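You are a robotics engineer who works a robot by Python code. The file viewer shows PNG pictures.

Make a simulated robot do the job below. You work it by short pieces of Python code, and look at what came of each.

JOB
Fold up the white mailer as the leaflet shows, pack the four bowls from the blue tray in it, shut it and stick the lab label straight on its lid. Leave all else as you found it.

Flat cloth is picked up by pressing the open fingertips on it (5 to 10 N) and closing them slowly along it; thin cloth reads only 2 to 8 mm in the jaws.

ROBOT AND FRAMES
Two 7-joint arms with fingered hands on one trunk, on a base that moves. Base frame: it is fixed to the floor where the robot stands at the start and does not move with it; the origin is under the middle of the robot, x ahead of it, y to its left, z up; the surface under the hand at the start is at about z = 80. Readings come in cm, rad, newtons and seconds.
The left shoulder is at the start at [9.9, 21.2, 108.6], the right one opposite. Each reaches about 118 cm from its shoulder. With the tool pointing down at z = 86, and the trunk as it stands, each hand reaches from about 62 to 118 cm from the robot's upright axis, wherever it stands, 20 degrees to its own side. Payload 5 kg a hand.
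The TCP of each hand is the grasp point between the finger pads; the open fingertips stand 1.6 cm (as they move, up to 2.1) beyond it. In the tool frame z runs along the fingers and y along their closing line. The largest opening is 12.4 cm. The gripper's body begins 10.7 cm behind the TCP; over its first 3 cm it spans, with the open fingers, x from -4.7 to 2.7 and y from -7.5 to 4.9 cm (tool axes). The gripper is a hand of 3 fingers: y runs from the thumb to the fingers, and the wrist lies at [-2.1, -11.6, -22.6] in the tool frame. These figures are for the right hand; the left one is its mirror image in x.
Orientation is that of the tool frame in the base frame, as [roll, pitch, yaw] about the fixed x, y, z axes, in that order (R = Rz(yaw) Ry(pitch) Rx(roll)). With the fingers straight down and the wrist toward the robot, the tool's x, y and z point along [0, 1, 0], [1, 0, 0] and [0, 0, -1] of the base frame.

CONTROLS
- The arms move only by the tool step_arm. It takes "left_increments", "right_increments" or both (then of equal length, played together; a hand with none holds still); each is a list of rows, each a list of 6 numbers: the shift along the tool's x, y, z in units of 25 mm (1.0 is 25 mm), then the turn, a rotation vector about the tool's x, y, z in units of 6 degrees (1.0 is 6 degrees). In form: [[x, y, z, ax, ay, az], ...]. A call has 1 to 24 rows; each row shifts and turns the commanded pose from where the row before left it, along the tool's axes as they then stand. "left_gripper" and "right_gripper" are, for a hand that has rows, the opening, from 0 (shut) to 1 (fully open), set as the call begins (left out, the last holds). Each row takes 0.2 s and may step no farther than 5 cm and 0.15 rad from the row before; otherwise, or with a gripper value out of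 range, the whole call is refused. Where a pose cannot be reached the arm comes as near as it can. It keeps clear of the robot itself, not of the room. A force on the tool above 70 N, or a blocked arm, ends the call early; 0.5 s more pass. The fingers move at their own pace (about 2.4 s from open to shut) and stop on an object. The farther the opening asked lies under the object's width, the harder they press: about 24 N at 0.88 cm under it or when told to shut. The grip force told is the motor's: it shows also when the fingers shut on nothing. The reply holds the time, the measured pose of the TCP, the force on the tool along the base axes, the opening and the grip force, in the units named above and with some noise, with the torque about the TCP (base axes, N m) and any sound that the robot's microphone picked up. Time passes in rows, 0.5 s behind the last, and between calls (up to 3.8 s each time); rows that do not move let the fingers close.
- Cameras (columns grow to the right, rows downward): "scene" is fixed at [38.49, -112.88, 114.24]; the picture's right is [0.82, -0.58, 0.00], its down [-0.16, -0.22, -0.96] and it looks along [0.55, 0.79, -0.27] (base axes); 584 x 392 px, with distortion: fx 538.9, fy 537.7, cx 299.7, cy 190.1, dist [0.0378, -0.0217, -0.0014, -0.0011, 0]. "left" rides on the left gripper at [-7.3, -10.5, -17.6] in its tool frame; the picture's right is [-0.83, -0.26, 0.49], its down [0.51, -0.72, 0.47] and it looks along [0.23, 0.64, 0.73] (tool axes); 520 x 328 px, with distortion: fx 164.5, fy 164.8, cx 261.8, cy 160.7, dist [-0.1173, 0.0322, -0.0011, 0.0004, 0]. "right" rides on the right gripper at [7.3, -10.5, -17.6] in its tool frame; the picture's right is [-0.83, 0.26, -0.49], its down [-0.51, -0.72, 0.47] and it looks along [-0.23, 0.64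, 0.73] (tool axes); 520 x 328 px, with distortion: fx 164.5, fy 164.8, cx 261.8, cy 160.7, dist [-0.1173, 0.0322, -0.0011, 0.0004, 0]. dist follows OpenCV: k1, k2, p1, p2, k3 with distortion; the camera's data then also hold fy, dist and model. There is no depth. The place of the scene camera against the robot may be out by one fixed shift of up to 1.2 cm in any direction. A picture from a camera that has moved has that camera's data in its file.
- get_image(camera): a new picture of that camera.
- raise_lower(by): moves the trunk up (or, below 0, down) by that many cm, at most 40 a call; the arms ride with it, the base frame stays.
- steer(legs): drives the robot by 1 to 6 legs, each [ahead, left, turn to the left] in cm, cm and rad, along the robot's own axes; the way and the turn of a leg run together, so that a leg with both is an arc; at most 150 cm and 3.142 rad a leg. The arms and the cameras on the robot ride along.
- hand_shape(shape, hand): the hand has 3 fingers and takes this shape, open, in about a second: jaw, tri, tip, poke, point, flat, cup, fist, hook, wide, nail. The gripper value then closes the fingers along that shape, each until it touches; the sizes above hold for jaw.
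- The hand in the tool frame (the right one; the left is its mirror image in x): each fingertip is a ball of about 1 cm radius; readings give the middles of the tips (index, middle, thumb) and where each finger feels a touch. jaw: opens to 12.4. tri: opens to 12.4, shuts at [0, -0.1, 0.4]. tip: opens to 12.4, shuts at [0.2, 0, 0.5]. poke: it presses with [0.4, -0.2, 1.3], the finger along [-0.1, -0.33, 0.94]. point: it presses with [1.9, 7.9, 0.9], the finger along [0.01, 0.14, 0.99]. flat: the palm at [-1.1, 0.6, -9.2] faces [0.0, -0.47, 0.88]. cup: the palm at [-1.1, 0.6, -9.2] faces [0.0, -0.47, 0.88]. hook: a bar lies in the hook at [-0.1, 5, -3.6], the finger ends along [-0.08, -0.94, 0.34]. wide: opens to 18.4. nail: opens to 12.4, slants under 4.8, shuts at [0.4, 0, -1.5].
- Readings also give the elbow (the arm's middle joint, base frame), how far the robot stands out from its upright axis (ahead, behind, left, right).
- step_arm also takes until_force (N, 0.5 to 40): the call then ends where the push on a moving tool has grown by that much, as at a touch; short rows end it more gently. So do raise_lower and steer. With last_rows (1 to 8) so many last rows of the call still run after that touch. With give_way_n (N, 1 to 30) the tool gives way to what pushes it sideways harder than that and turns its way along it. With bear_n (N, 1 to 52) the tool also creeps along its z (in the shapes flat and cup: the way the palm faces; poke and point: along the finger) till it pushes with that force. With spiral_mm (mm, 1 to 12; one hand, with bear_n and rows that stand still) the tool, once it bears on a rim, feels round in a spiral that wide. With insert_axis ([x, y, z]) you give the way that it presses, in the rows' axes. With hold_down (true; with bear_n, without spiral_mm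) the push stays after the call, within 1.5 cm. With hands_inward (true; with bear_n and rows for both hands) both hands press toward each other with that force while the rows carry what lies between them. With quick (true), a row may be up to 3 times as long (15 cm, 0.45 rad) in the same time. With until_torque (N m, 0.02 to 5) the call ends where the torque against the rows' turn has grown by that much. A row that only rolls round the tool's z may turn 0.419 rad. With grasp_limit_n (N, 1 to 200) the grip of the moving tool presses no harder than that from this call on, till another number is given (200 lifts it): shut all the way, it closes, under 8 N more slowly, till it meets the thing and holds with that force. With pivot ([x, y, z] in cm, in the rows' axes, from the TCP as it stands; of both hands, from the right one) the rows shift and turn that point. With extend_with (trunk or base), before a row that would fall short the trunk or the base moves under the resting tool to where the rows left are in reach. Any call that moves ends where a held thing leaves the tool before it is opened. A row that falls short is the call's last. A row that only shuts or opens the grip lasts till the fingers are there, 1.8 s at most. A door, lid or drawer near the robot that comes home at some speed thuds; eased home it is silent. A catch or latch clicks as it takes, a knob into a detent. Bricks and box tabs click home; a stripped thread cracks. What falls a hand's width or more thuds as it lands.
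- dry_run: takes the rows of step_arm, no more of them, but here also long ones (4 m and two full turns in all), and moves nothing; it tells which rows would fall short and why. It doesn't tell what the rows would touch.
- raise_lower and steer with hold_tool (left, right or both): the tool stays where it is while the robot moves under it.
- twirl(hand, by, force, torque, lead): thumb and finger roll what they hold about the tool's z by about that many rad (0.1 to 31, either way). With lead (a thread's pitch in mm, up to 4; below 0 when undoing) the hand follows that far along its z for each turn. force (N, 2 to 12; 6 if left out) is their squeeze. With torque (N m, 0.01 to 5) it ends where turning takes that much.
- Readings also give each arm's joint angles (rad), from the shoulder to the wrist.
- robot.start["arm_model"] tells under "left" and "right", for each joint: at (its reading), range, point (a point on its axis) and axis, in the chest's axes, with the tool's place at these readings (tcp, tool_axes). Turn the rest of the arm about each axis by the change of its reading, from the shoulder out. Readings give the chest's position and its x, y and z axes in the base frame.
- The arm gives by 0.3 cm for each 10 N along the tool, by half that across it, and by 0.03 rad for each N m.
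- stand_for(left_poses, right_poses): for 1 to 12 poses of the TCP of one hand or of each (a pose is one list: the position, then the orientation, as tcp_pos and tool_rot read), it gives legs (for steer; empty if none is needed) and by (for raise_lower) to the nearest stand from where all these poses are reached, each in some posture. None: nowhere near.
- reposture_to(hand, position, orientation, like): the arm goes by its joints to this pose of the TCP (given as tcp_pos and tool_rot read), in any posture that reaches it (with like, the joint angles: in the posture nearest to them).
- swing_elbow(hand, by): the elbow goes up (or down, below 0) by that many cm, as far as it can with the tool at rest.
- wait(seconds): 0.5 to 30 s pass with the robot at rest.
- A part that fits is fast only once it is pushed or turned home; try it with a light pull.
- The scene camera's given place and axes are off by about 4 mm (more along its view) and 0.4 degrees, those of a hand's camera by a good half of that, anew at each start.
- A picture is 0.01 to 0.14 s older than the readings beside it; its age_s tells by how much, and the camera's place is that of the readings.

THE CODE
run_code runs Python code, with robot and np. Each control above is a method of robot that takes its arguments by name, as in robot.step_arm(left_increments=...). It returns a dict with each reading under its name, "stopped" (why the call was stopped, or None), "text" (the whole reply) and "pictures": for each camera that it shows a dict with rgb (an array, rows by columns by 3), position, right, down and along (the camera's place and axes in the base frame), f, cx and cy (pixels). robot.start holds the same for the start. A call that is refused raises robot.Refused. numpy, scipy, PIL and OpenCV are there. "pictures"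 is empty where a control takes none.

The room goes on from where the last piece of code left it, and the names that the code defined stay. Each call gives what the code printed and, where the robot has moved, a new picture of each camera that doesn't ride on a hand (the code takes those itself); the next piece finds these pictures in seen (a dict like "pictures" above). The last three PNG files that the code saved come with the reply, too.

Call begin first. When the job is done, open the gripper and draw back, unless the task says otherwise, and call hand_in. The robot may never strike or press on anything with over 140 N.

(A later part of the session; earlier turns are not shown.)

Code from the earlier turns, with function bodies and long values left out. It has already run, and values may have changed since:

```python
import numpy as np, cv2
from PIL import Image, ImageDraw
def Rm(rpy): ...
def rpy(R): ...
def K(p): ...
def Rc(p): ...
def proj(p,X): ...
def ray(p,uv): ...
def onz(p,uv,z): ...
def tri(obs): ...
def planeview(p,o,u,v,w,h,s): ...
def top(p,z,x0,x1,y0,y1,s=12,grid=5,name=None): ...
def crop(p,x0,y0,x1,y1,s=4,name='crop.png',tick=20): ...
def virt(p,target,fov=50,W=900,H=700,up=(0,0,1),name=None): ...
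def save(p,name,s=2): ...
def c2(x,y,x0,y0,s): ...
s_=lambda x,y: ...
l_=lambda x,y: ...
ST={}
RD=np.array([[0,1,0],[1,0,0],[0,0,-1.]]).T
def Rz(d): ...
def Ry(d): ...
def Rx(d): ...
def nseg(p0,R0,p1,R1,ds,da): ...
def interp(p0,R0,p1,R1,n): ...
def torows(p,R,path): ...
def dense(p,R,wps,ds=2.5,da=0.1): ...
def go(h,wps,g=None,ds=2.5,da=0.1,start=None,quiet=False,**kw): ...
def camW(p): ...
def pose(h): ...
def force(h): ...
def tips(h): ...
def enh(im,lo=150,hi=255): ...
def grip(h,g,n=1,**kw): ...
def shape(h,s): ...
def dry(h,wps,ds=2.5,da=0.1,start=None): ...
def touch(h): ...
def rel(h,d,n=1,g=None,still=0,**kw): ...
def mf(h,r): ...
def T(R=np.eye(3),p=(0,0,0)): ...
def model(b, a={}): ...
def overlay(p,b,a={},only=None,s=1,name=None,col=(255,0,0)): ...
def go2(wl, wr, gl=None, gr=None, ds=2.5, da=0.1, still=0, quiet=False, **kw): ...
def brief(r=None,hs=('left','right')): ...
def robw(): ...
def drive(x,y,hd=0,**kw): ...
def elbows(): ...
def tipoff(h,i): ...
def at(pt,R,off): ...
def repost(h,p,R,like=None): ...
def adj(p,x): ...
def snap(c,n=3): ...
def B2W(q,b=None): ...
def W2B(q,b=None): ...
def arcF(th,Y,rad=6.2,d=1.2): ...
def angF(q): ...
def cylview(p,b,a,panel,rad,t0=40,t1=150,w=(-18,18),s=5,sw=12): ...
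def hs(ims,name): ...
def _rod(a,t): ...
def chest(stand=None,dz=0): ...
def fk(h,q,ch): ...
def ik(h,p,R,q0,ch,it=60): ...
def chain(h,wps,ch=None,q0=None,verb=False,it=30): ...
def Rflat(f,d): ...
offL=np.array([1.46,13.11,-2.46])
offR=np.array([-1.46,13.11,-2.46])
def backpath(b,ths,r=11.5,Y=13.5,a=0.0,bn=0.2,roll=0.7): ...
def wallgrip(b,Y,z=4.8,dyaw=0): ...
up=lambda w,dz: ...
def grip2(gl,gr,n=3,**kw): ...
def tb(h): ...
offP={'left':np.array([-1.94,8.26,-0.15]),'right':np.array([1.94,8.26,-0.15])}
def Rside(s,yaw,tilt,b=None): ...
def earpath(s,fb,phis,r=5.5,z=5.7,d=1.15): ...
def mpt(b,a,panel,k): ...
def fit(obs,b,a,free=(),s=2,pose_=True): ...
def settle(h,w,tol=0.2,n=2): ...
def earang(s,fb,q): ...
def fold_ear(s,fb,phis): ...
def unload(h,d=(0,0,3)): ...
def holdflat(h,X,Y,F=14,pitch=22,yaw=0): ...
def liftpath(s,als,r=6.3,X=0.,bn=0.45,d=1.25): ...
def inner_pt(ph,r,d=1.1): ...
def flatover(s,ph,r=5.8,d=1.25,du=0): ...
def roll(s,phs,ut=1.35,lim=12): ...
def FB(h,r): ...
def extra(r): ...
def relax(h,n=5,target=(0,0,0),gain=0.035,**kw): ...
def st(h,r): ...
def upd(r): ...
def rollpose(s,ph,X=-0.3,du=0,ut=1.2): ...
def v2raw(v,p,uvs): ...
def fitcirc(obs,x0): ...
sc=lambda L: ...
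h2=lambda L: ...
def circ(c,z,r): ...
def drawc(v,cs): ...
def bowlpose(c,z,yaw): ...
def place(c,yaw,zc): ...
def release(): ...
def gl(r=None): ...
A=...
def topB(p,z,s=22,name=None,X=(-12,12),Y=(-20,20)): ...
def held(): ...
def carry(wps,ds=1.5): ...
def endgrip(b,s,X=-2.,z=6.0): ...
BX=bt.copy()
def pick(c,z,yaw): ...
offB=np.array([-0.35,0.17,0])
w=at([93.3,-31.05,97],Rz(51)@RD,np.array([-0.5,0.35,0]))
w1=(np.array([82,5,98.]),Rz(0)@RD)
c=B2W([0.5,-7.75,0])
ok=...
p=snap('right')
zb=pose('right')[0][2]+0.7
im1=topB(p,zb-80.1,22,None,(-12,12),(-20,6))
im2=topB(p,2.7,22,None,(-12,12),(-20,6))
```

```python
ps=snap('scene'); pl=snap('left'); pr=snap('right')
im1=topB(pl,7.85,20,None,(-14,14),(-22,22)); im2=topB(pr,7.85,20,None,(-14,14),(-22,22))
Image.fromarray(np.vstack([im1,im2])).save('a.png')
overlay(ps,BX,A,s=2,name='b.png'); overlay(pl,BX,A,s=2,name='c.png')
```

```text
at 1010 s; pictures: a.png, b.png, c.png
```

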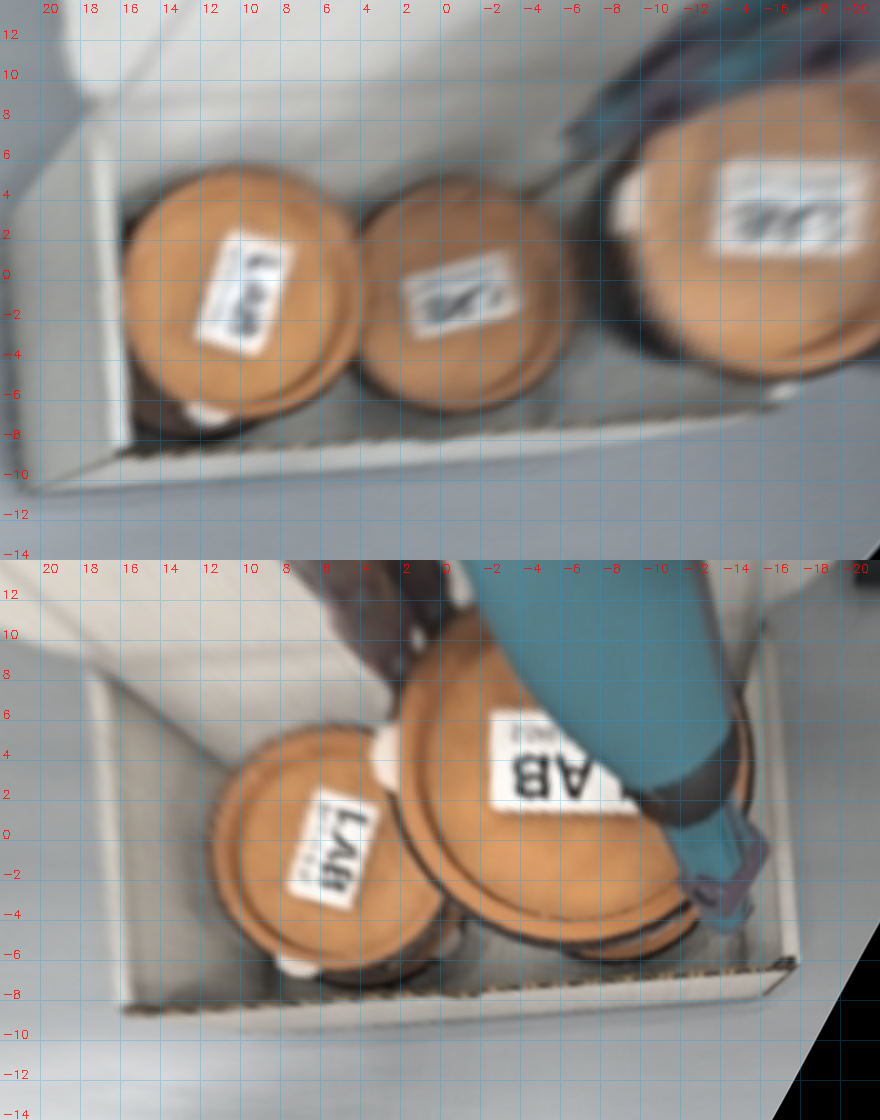

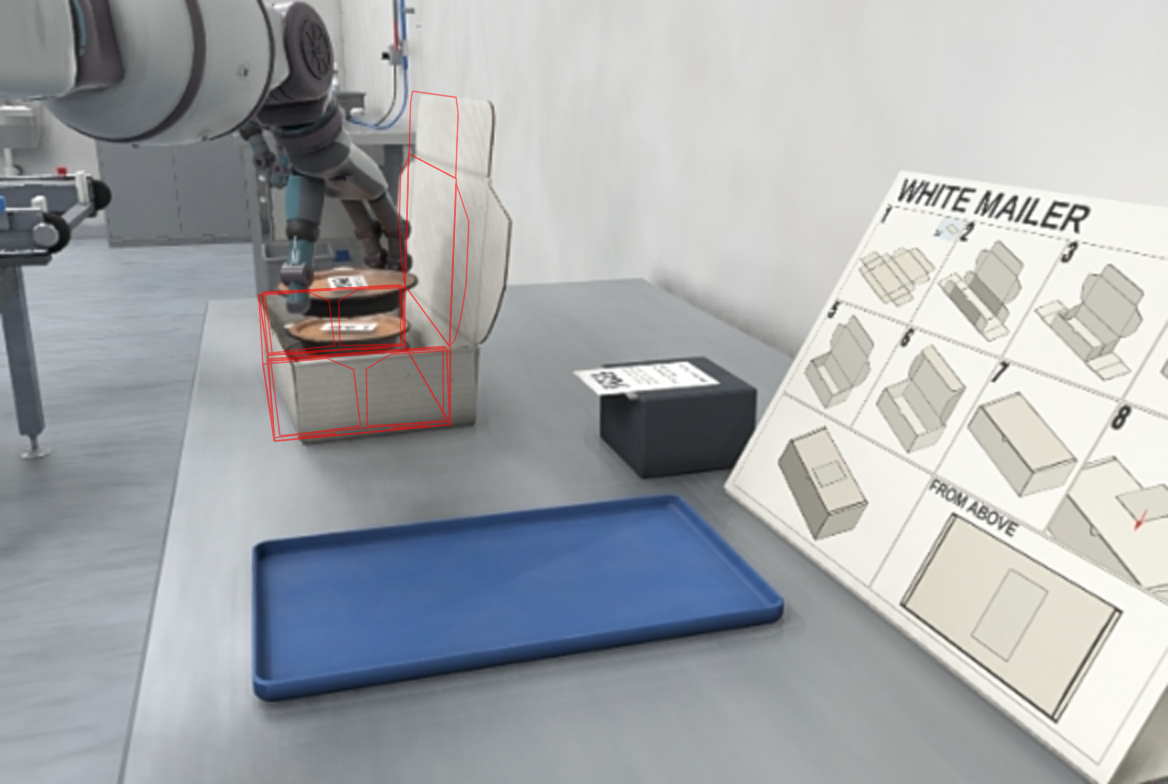

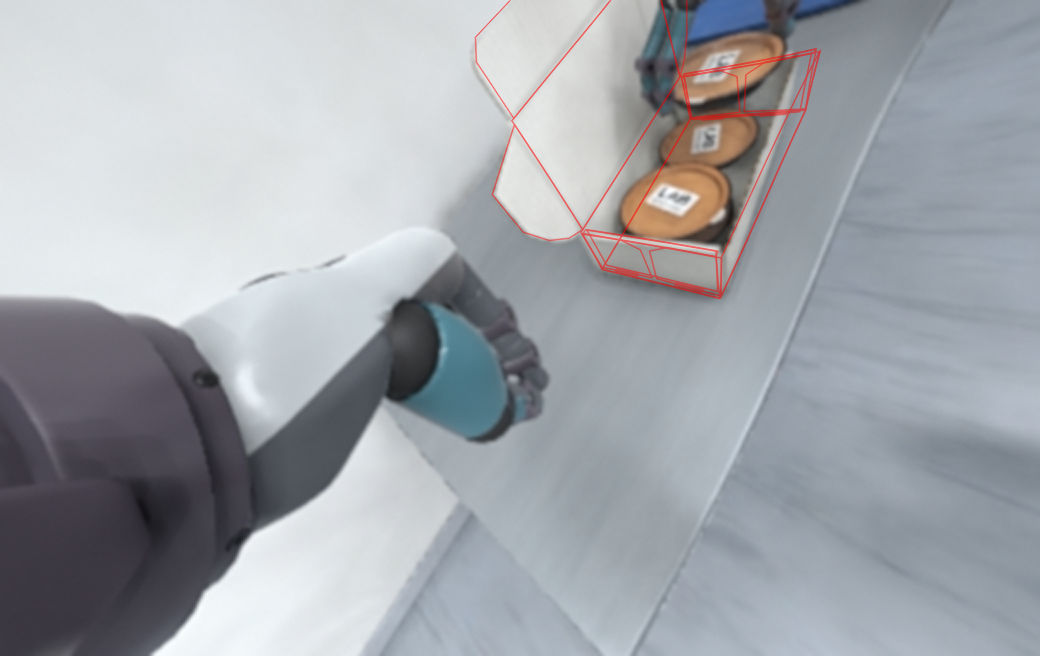

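```python
BX=np.array([80.2,21.8,4.0])
overlay(ps,BX,A,s=2,name='b.png'); 
im1=topB(pl,2.75,20,None,(-12,12),(-20,6)); im2=topB(pr,2.75,20,None,(-12,12),(-20,6))
im3=topB(pl,zb-80.1,20,None,(-12,12),(-20,6)); im4=topB(pr,zb-80.1,20,None,(-12,12),(-20,6))
def circ(im,X,Y,r=6.8,s=20,X1=12,Y1=6): cv2.circle(im,(int((Y1-Y)*s),int((X1-X)*s)),int(r*s),(0,255,0),1); return im
hb=W2B(pose('right')[0]+pose('right')[1]@np.array(offB)); print(hb)
for im in (im1,im2): circ(im,0.5,-7.75)
for im in (im3,im4): circ(im,hb[0],hb[1])
Image.fromarray(np.vstack([np.hstack([im1,im2]),np.hstack([im3,im4])])).save('a.png')
```

```text
[-1.82 -7.43 12.76]
at 1010 s; pictures: b.png, a.png
```

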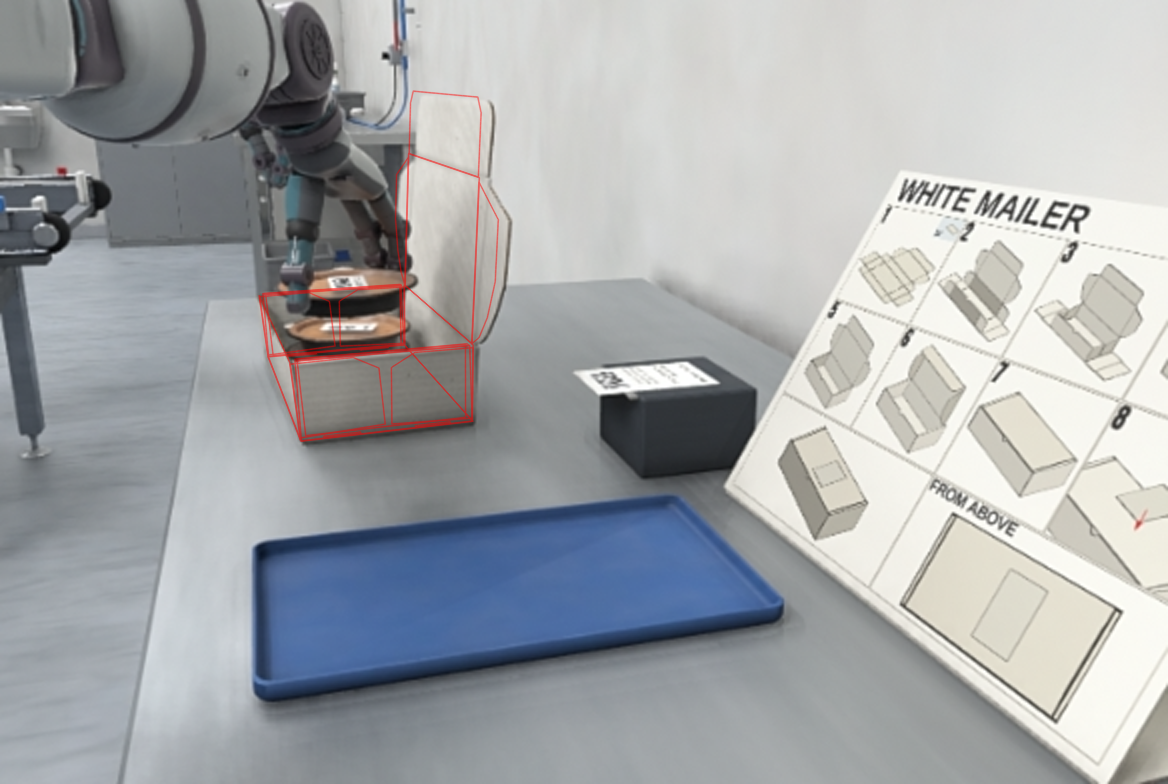

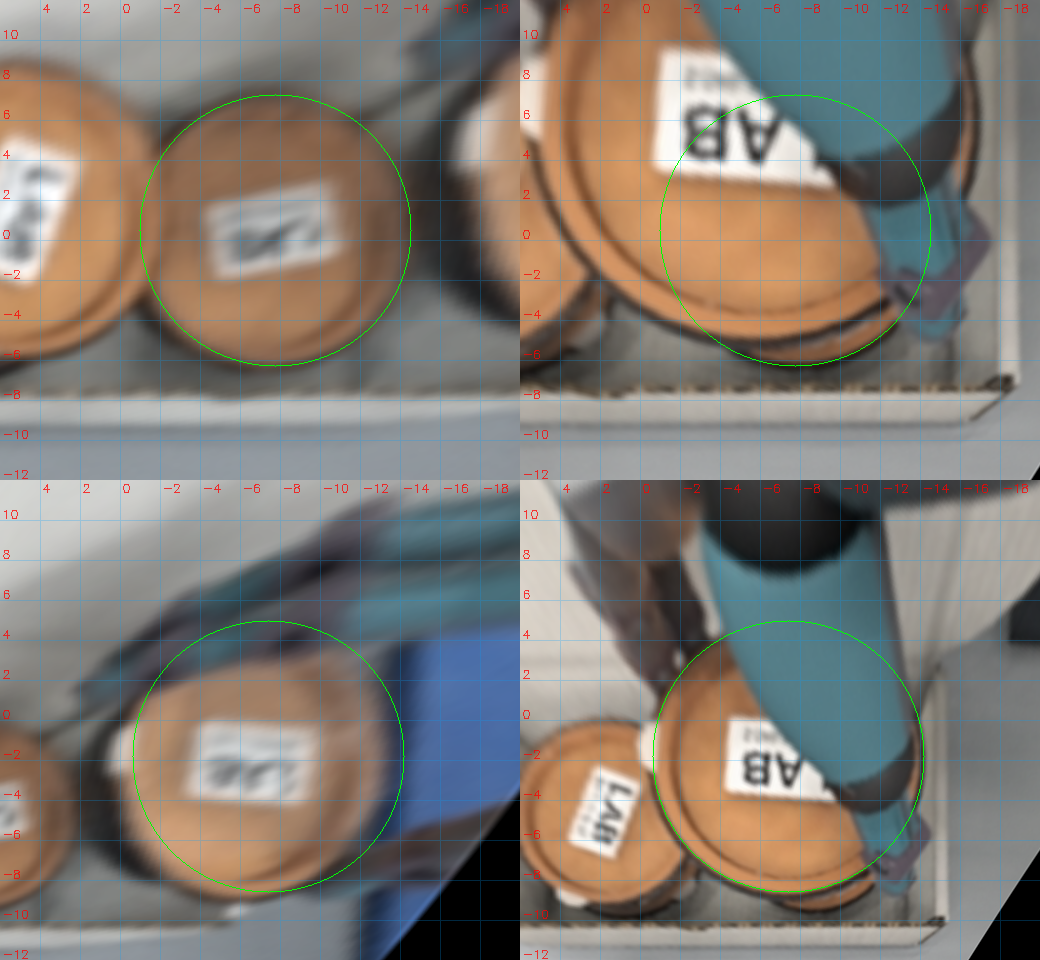

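```python
c=B2W([0.5,-7.85,0])
ok=carry([bowlpose(c,92,55)]); settle('right',bowlpose(c,91,55),0.15)
r=place(c,55,84.6)
pl=snap('left'); pr=snap('right')
zb=pose('right')[0][2]+0.6
im3=topB(pl,zb-80.1,20,None,(-12,12),(-20,20)); im4=topB(pr,zb-80.1,20,None,(-12,12),(-20,20))
for im in (im3,im4): circ(im,0.5,-7.75,Y1=20)
Image.fromarray(np.vstack([im3,im4])).save('a.png')
```

```text
[80.84 14.16 91.79] [ 0.3 -0.  -2.2] 17.6 [-0.66, -0.6, -0.58]
t=1014.4 R p=[80.8  14.04 85.76] F=[-0.3  0.1 -2.6] op=13.51 g=17.7 T=[[84.06, 20.31, 86.59], [85.98, 19.03, 86.53], [76.75, 8.48, 86.29]] |   
t=1017.3 R p=[80.92 13.97 84.92] F=[ 0.  -0.2 -1.4] op=13.51 g=17.9 T=[[84.24, 20.29, 85.73], [86.1, 19.03, 85.52], [76.82, 8.42, 85.43]] |
at 1017 s; pictures: scene, a.png
```

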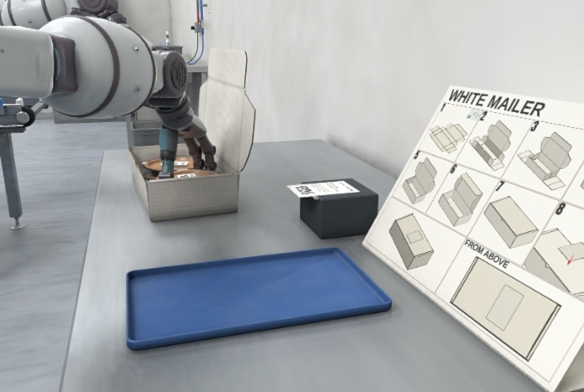

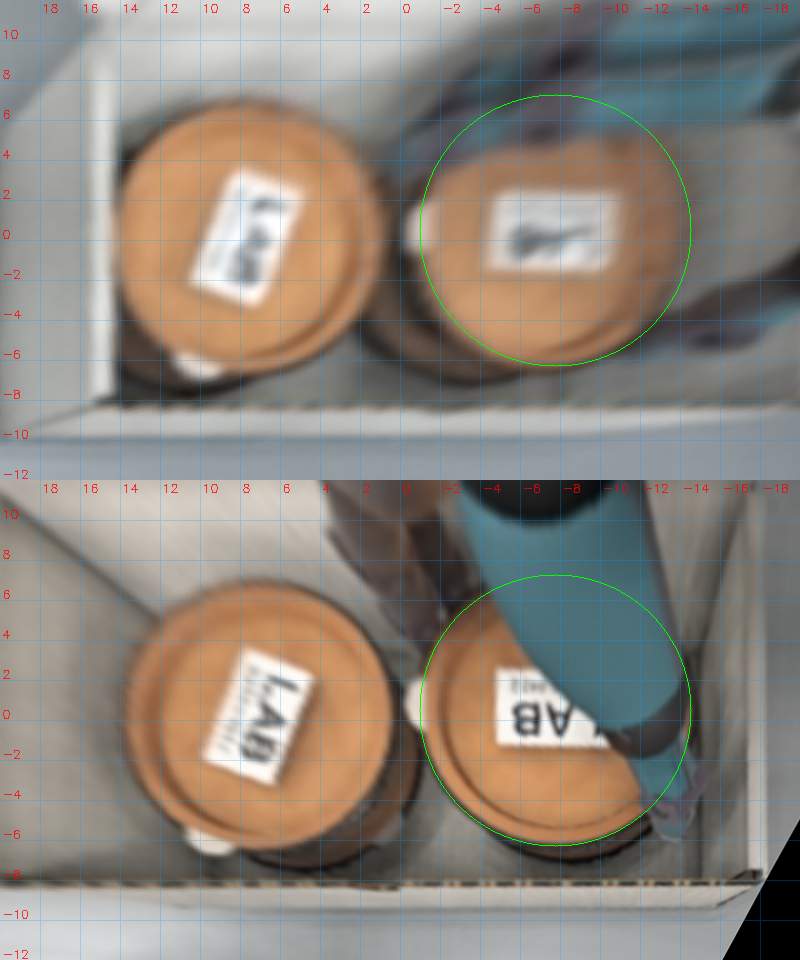

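```python
r=release()
pl=snap('left'); pr=snap('right')
im3=topB(pl,5.3,20,None,(-12,12),(-20,20)); im4=topB(pr,5.3,20,None,(-12,12),(-20,20))
for im in (im3,im4): circ(im,0.5,-7.75,Y1=20)
Image.fromarray(np.vstack([im3,im4])).save('a.png'); save(pr,'b.png')
```

```text
F [0.4 0.1 0.8]
t=1020.0 R p=[80.91 14.02 84.89] F=[ 0.1  0.1 -0. ] op=15.22 g=0.0  |   
t=1022.0 R p=[80.87 14.01 87.75] F=[-0.6 -1.2 -0.3] op=15.22 g=0.0  |   
t=1025.3 R p=[80.91 14.03 95.26] F=[-0.4 -0.2  0.3] op=15.22 g=0.2  |
at 1025 s; pictures: scene, a.png, b.png
```

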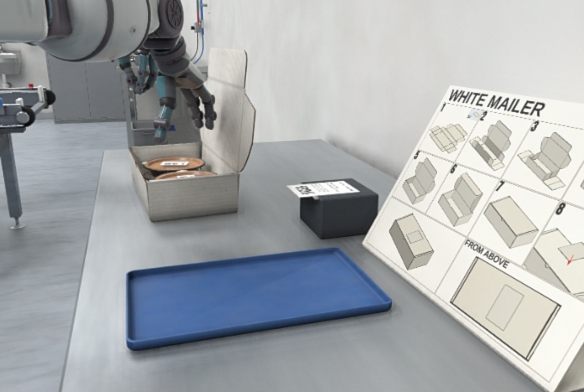

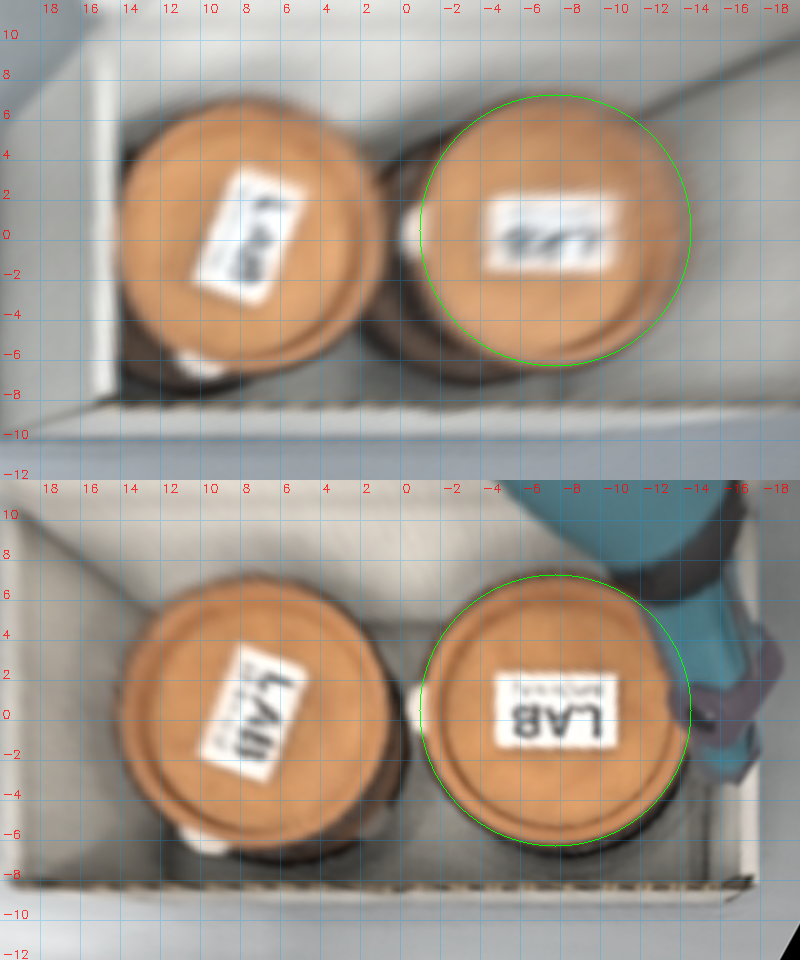

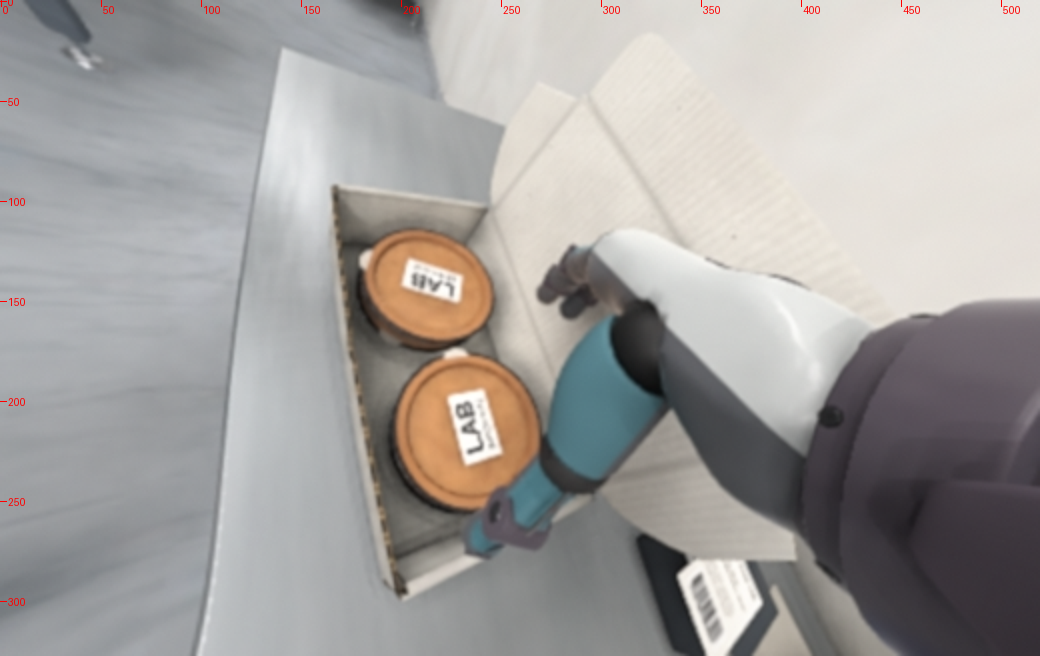

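```python
r=go('right',[(np.array([72,8,97.]),Rz(55)@RD),(np.array([70,-8,99.]),Rz(35)@RD)])
r=shape('right','point'); r=shape('left','point')
for h in ('right','left'):
    print(h,ST[h+'_fingertips'] if h+'_fingertips' in ST else [k for k in ST if k.startswith(h)])
print(offP, offL, offR)
ps=snap('scene'); pl=snap('left'); pr=snap('right')
overlay(ps,BX,A,s=2,name='a.png'); overlay(pl,BX,A,s=2,name='b.png'); overlay(pr,BX,A,s=2,name='c.png')
```

```text
t=1030.3 R p=[69.97 -7.91 98.84] F=[-0.6 -0.6 -0.9] op=15.22 g=0.1  |   
right [[1.95, 7.77, -0.02], [-1.33, -0.86, -6.85], [2.29, 3.79, -3.29]]
left [[-1.92, 8.09, -0.1], [1.4, -0.93, -6.32], [-2.42, 4.0, -3.08]]
{'left': array([-1.94,  8.26, -0.15]), 'right': array([ 1.94,  8.26, -0.15])} [ 1.46 13.11 -2.46] [-1.46 13.11 -2.46]
at 1033 s; pictures: scene, a.png, b.png, c.png
```

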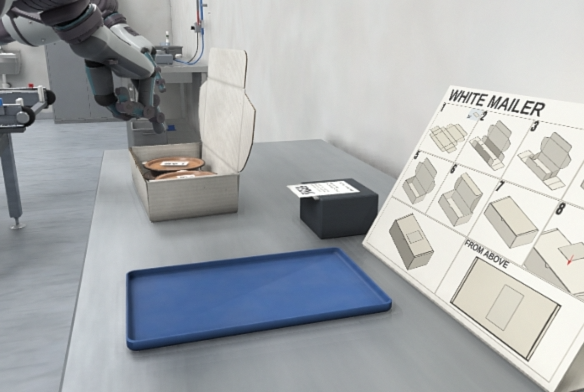

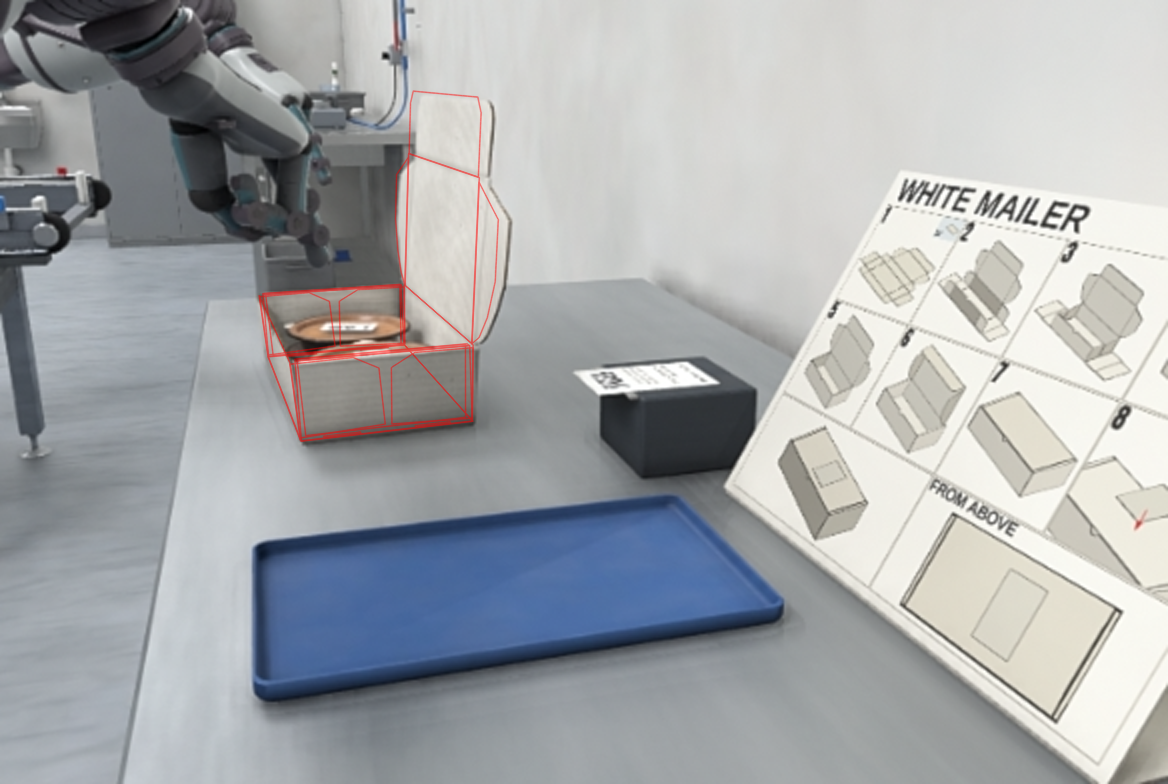

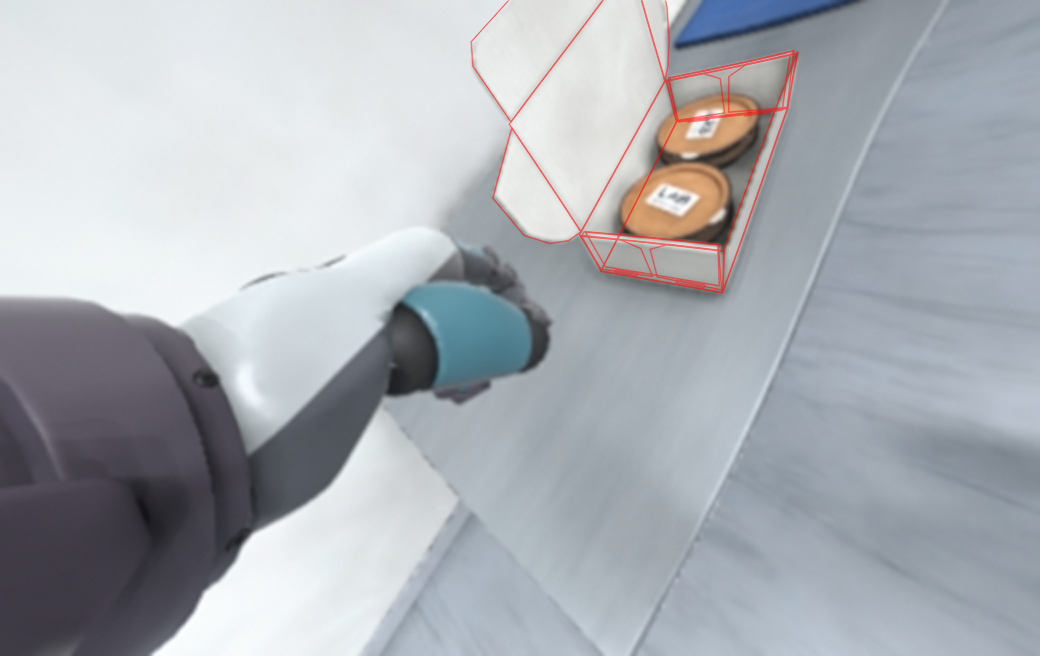

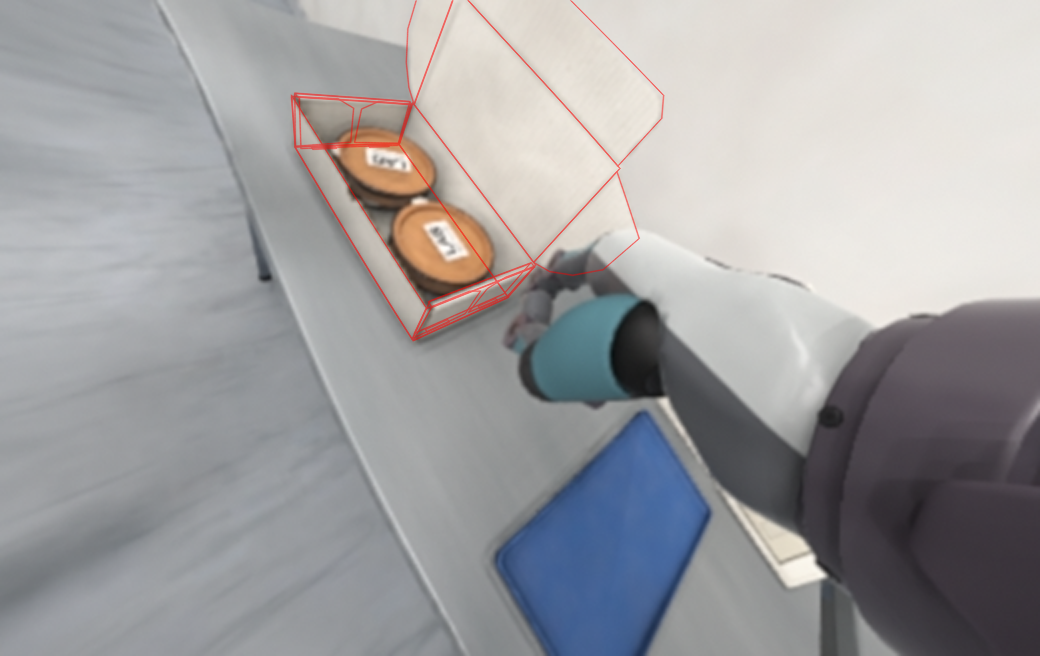

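```python
HX_,HZ_=8.74,7.85; LD=16.35; YC=16.15
def uL(ph): a=np.radians(ph); return np.array([-np.sin(a),0,np.cos(a)])
def nL(ph): a=np.radians(ph); return np.array([-np.cos(a),0,-np.sin(a)])
def lidpt(ph,r,d=0,Y=0): return np.array([HX_,Y,HZ_])+r*uL(ph)+d*nL(ph)
def flappt(s,ph,al,r,dep,o=1.15):
    a=np.radians(al); ey=np.array([0,s,0.]); n=nL(ph)
    e=np.cos(a)*ey+np.sin(a)*n; m=-np.cos(a)*n+np.sin(a)*ey
    return lidpt(ph,r,0,s*YC)+dep*e+o*m
def tuckpt(ph,th,l,o=1.15,Y=0): return lidpt(ph,LD,0,Y)+l*uL(ph+th)-o*nL(ph+th)
def RB(R): return Rz(BX[2])@R
def Rzy(z,y):
    z=np.array(z,float); z/=np.linalg.norm(z); y=np.array(y,float); y=y-z*(y@z); y/=np.linalg.norm(y); return np.c_[np.cross(y,z),y,z]
def dirv(az,pitch): a,b=np.radians([az,pitch]); return np.array([np.cos(a)*np.cos(b),np.sin(a)*np.cos(b),-np.sin(b)])
print(wallgrip(BX,12.5,7.0), robw())
for h,s in (('left',1),('right',-1)):
  for az,pt in ((90,20),(90,40),(90,55),(80,40),(100,40)):
    R=RB(Rzy(dirv(-s*az,pt),[1,0,0]))
    wps=[at(B2W(flappt(s,-5,al,8.5,5.8)),R,offP[h]) for al in (-20,10,40,70,97)]
    print(h,az,pt,chain(h,wps))
for h,s in (('left',-1),('right',1)): print(h,chain(h,[wallgrip(BX,s*12.5,7.0)]))
print([j['range'] for j in robot.start['arm_model']['left']['joints']] if 'joints' in robot.start['arm_model']['left'] else robot.start['arm_model']['left'])
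```

```text
(array([70.95, 33.68, 87.1 ]), array([[-0.07,  1.  ,  0.  ],
       [ 1.  ,  0.07,  0.  ],
       [ 0.  ,  0.  , -1.  ]])) (np.float64(-2.0575059381357956), np.float64(13.387321215035366), np.float64(-0.07521275149010975))
left 90 20 (np.float64(0.0), np.float64(0.68))
left 90 40 (np.float64(0.0), np.float64(0.61))
left 90 55 (np.float64(0.0), np.float64(0.57))
left 80 40 (np.float64(0.0), np.float64(0.53))
left 100 40 (np.float64(0.0), np.float64(0.71))
right 90 20 (np.float64(0.0), np.float64(0.71))
right 90 40 (np.float64(0.0), np.float64(0.65))
right 90 55 (np.float64(0.0), np.float64(0.63))
right 80 40 (np.float64(0.0), np.float64(0.57))
right 100 40 (np.float64(0.0), np.float64(0.75))
left (np.float64(0.0), np.float64(0.49))
right (np.float64(0.0), np.float64(0.52))
{'at': [1.83958, 0.66427, -0.74875, 2.21098, 0.96848, -2.0101, 1.0821], 'range': [[-1.15192, 2.96706], [-0.40143, 2.56563], [-2.56563, 2.56563], [0.03491, 2.51327], [-2.86234, 2.86234], [-2.00713, 2.00713], [-3.00197, 3.00197]], 'point': [[2.0, 12.79, 0.0], [2.0, 21.17, 0.0], [12.89, 30.02, 3.0], [39.07, 48.74, 12.94], [37.68, 38.09, 22.8], [29.12, 14.12, 38.74], [34.38, 14.12, 37.15]], 'axis': [[0.0, -1.0, 0.0], [-0.2656, 0.0, 0.9641], [-0.759, -0.6165, -0.2091], [0.6162, -0.5767, -0.5363], [0.285, 0.7981, -0.5308], [-0.2559, -0.4703, -0.8446], [-0.9572, 0.0014, 0.2893]], 'slides': [False, False, False, False, False, False, False], 'tcp': [51.77, 11.95, 27.38], 'tool_axes': [[0.0011, 1.0, -0.0013], [0.8071, -0.0001, 0.5904], [0.5904, -0.0017, -0.8071]]}
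at 1033 s; pictures: none, as the robot has not moved
```

```python
r=shape('right','jaw')
wg=wallgrip(BX,12.3,7.0)
RfL=RB(Rzy(dirv(-95,30),[1,0,0])); RfR=RB(Rzy(dirv(95,30),[1,0,0]))
wl0=at(B2W(flappt(1,-5,-14,8.5,11)),RfL,offP['left'])
r=go('left',[wl0])
r=go('right',[(np.array([68,10,97.]),RD),up(wg,8)],g=0.2); settle('right',up(wg,4),0.15)
print([W2B(t) for t in tips('right')],[W2B(t) for t in tips('left')])
pl=snap('left'); pr=snap('right'); overlay(pl,BX,A,s=2,name='b.png'); overlay(pr,BX,A,s=2,name='c.png')
```

```text
t=1038.0 L p=[83.26 50.12 94.67] F=[-0.3 -0.5  0.4] op=0.0 g=0.0  |   
t=1042.6 R p=[70.85 33.39 95.08] F=[-0.6 -1.2  1.2] op=2.29 g=0.1  |   
[array([-6.23, 13.23, 10.45]), array([-6.12, 10.75, 10.43]), array([-10.71,  12.32,  10.57])] [array([12.89, 26.61, 16.03]), array([ 4.64, 34.84, 17.06]), array([ 9.04, 29.44, 18.24])]
at 1043 s; pictures: scene, b.png, c.png
```

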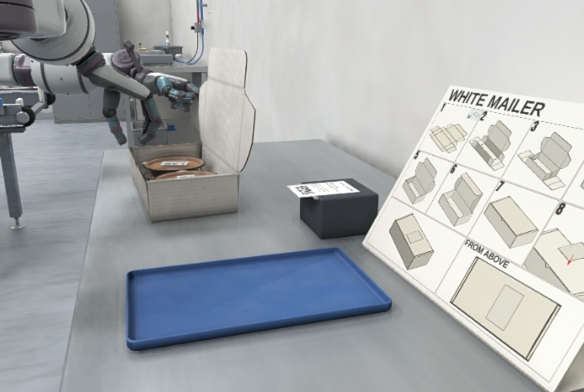

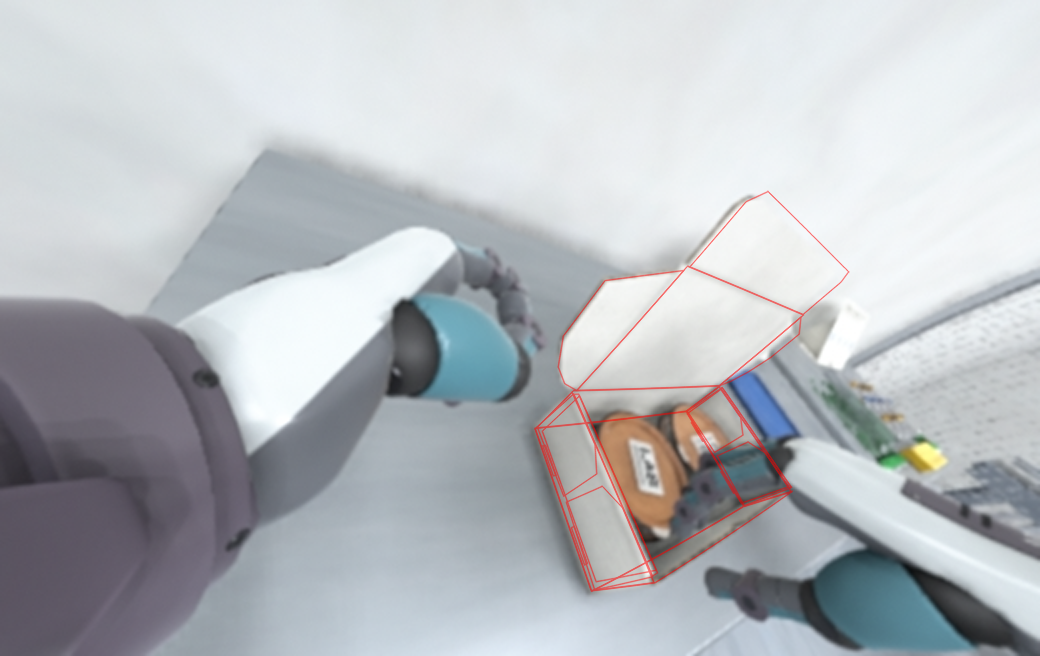

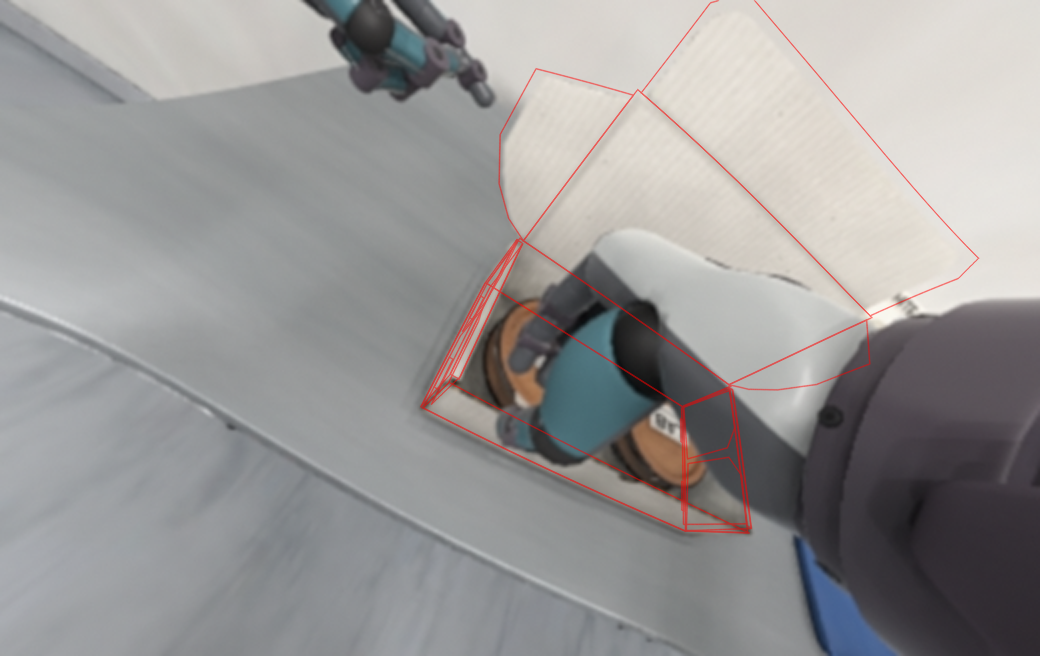

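```python
wg=(B2W([-8.7,12.3,7.1]),RB(RD))
r=go('right',[wg],ds=0.7,until_force=3)
assert not r['stopped']
r=grip('right',0.0,5,grasp_limit_n=15); brief(r,('right',)); print(tb('right'))
def flaparc(h,s,R,als,ph=-6,r_=8.5,dep=5.7):
    for al in als:
        w=at(B2W(flappt(s,ph,al,r_,dep)),R,offP[h])
        r=go(h,[w,w,w],ds=0.6,quiet=True)
        print(al,'tip',W2B(tips(h)[0]),'F',FB(h,r),'T',tb(h))
        if r['stopped'] or np.linalg.norm(FB(h,r))>12: print('STOP',r['stopped']); return False
    return True
flaparc('left',1,RfL,[-15,0,15,30,45])
pl=snap('left'); pr=snap('right'); overlay(pl,BX,{**A,'lid':-3.5,'dL':45},s=2,name='b.png'); overlay(pr,BX,{**A,'lid':-3.5,'dL':45},s=2,name='c.png')
```

```text
t=1045.3 R p=[70.75 33.42 87.35] F=[ 0.3 -0.1  0.7] op=2.29 g=0.0  |   
t=1047.5 R p=[70.53 33.36 87.28] F=[-0.8  0.2 -0. ] op=0.0 g=14.9 T=[[70.51, 34.17, 86.79], [70.64, 31.73, 86.87], [70.32, 33.3, 86.93]] |   
[[-8.8, 13.0, 6.7], [-8.8, 10.6, 6.8], [-9.1, 12.2, 6.8]]
-15 tip [11.7  21.32 15.75] F [-0.  -0.2 -0.1] T []
0 tip [10.21 21.8  16.06] F [ 0.6 -0.   0. ] T [[9.3, 22.4, 16.7]]
15 tip [ 8.79 21.74 16.13] F [ 1.1 -0.2  0.1] T [[7.8, 21.8, 16.4]]
30 tip [ 7.36 21.88 16.36] F [ 1.2  0.2 -0.6] T [[6.5, 21.7, 16.4]]
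45 tip [ 6.12 21.   16.68] F [ 2.1  2.3 -0.2] T [[5.3, 20.7, 16.6]]
at 1055 s; pictures: scene, b.png, c.png
```

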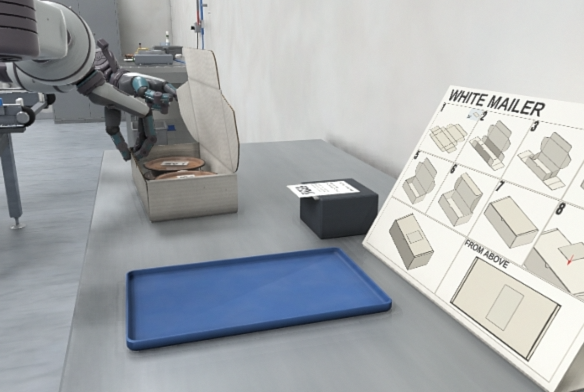

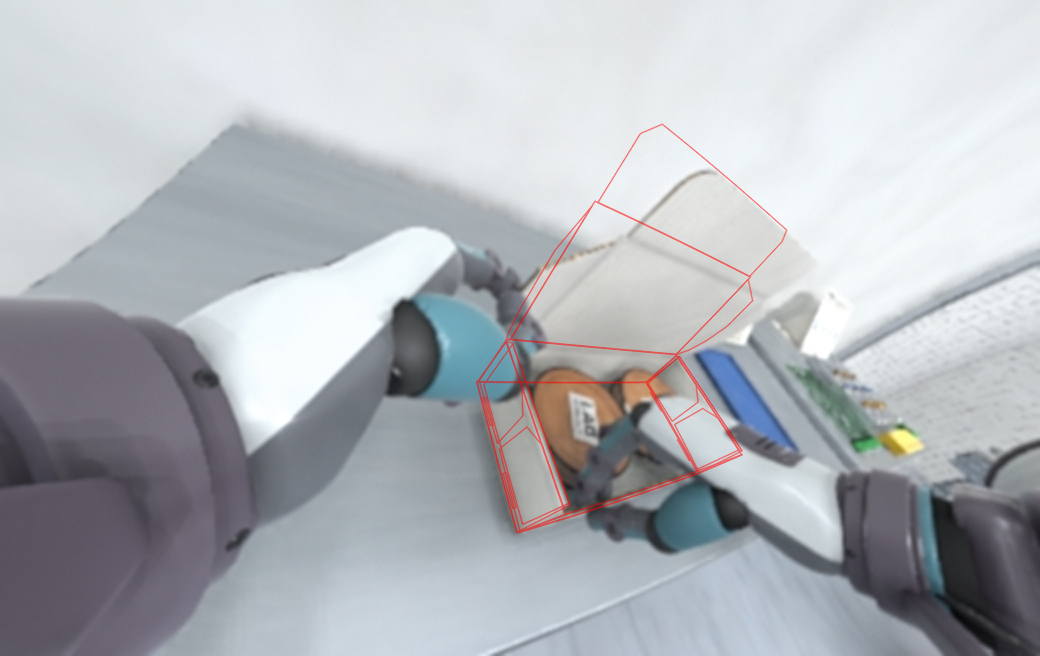

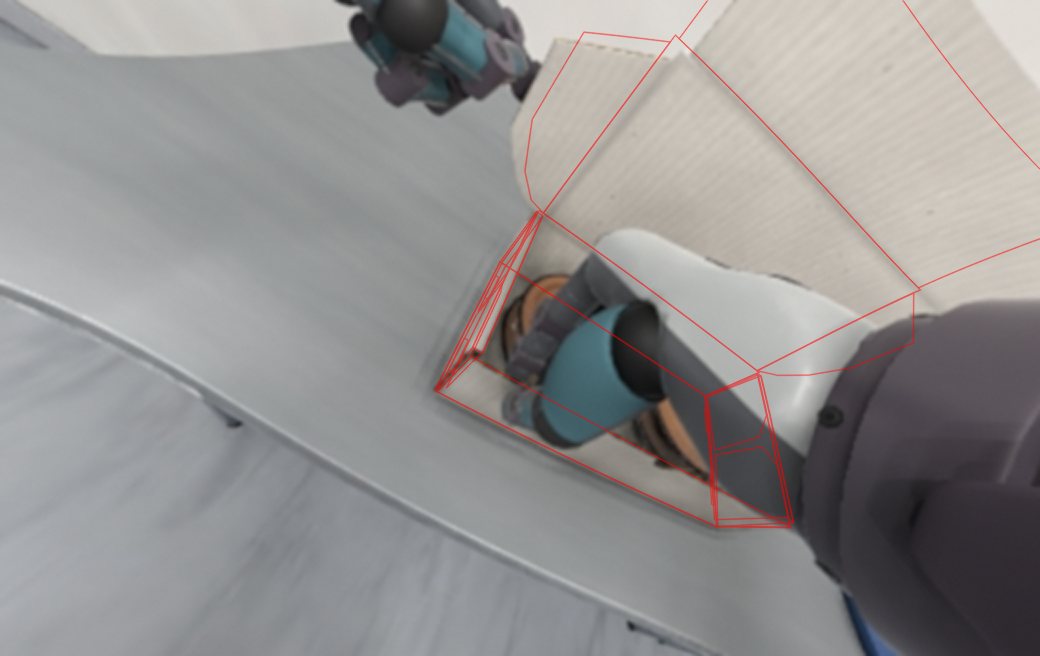

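```python
for al,ph in ((40,10),(55,9),(70,7),(85,4)):
    if not flaparc('left',1,RfL,[al],ph=ph,dep=5.0): break
pl=snap('left'); pr=snap('right'); overlay(pl,BX,{**A,'lid':8,'dL':85},s=2,name='b.png'); overlay(pr,BX,{**A,'lid':8,'dL':85},s=2,name='c.png')
```

```text
40 tip [ 4.56 20.43 15.89] F [2.5 1.3 2.4] T [[3.7, 20.2, 15.6]]
55 tip [ 3.41 20.09 15.29] F [2.1 1.1 1.8] T [[2.9, 19.4, 15.1]]
70 tip [ 2.76 18.87 15.39] F [ 2.4  1.4 -0.7] T [[2.5, 18.1, 15.4]]
85 tip [ 2.84 17.76 15.93] F [ 1.5  2.  -0.9] T [[3.1, 17.0, 15.9]]
at 1060 s; pictures: scene, b.png, c.png
```

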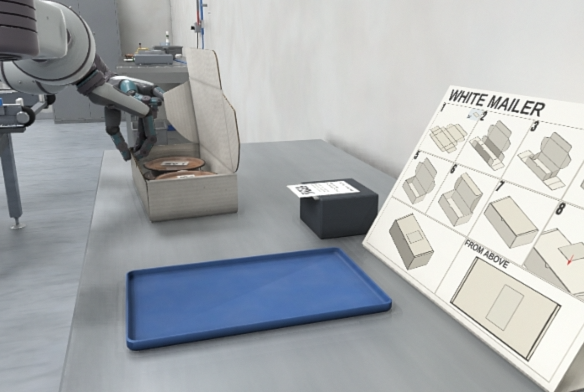

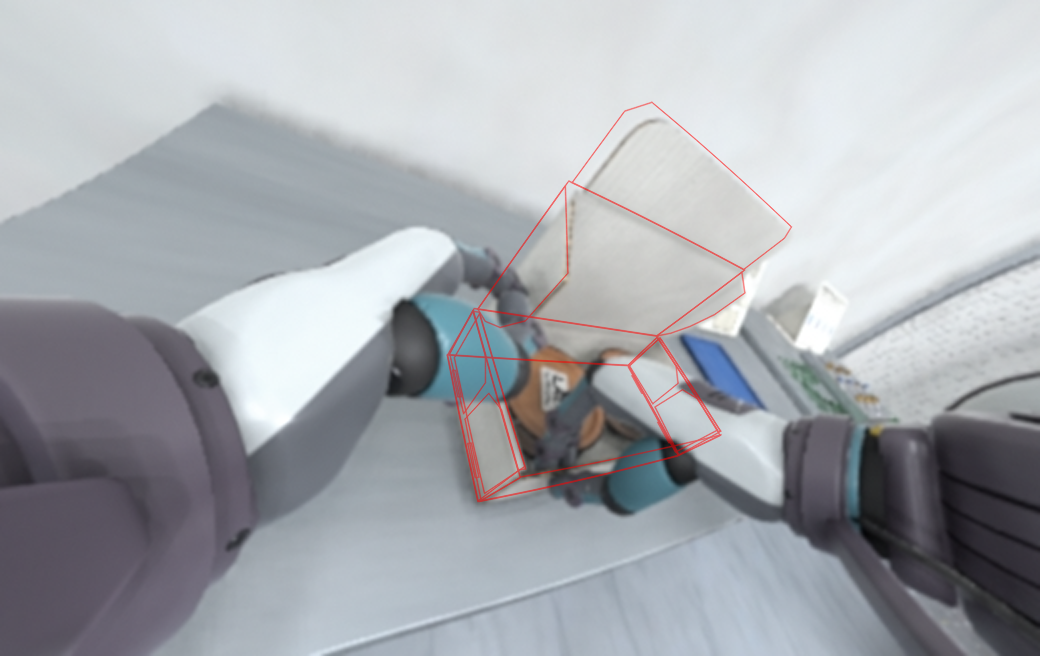

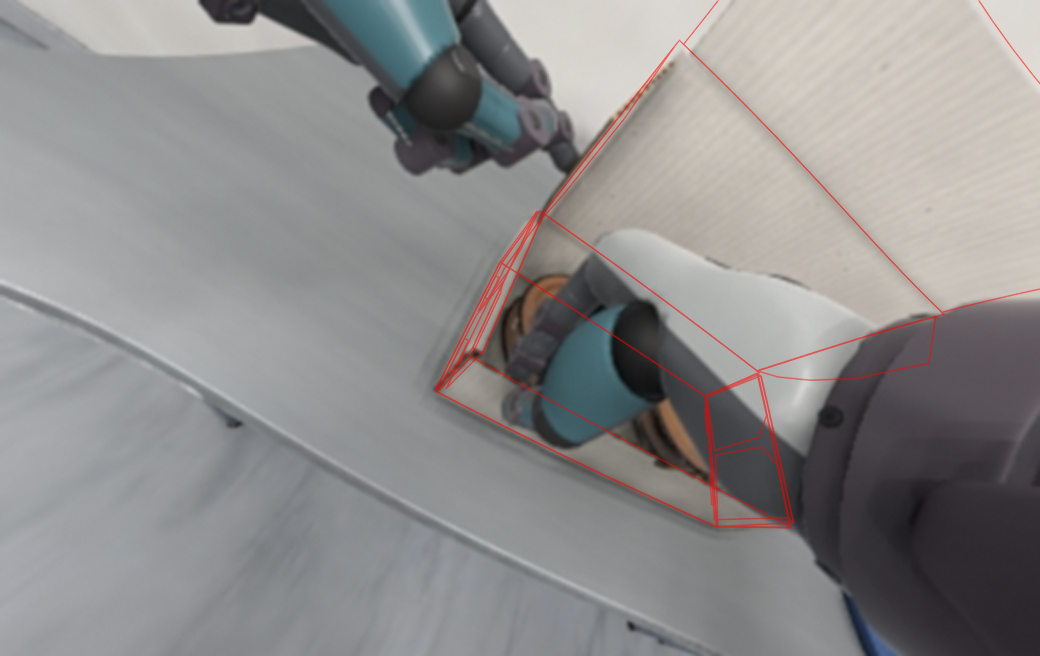

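```python
for al,ph in ((95,3),(102,3)):
    if not flaparc('left',1,RfL,[al],ph=ph,dep=5.0): break
pr0=snap('right'); overlay(pr0,BX,{**A,'lid':6,'dL':100},s=2,name='a.png')
flaparc('left',1,RfL,[85,60],ph=3,dep=5.0)
r=rel('left',Rz(BX[2])@[0,7,1],5,still=2)
pl=snap('left'); pr=snap('right'); overlay(pl,BX,{**A,'lid':2,'dL':68},s=2,name='b.png'); overlay(pr,BX,{**A,'lid':2,'dL':68},s=2,name='c.png')
```

```text
95 tip [ 2.56 16.64 16.22] F [0.8 2.5 0.3] T [[3.2, 15.6, 16.2]]
102 tip [ 2.57 16.17 15.96] F [0.3 2.7 1.1] T [[3.3, 15.2, 16.0]]
85 tip [ 2.78 17.49 16.14] F [-0.1  0.8  0.2] T [[2.7, 16.7, 16.0]]
60 tip [ 4.   19.7  15.87] F [-0.3  0.2  0.3] T []
at 1067 s; pictures: scene, a.png, b.png, c.png
```

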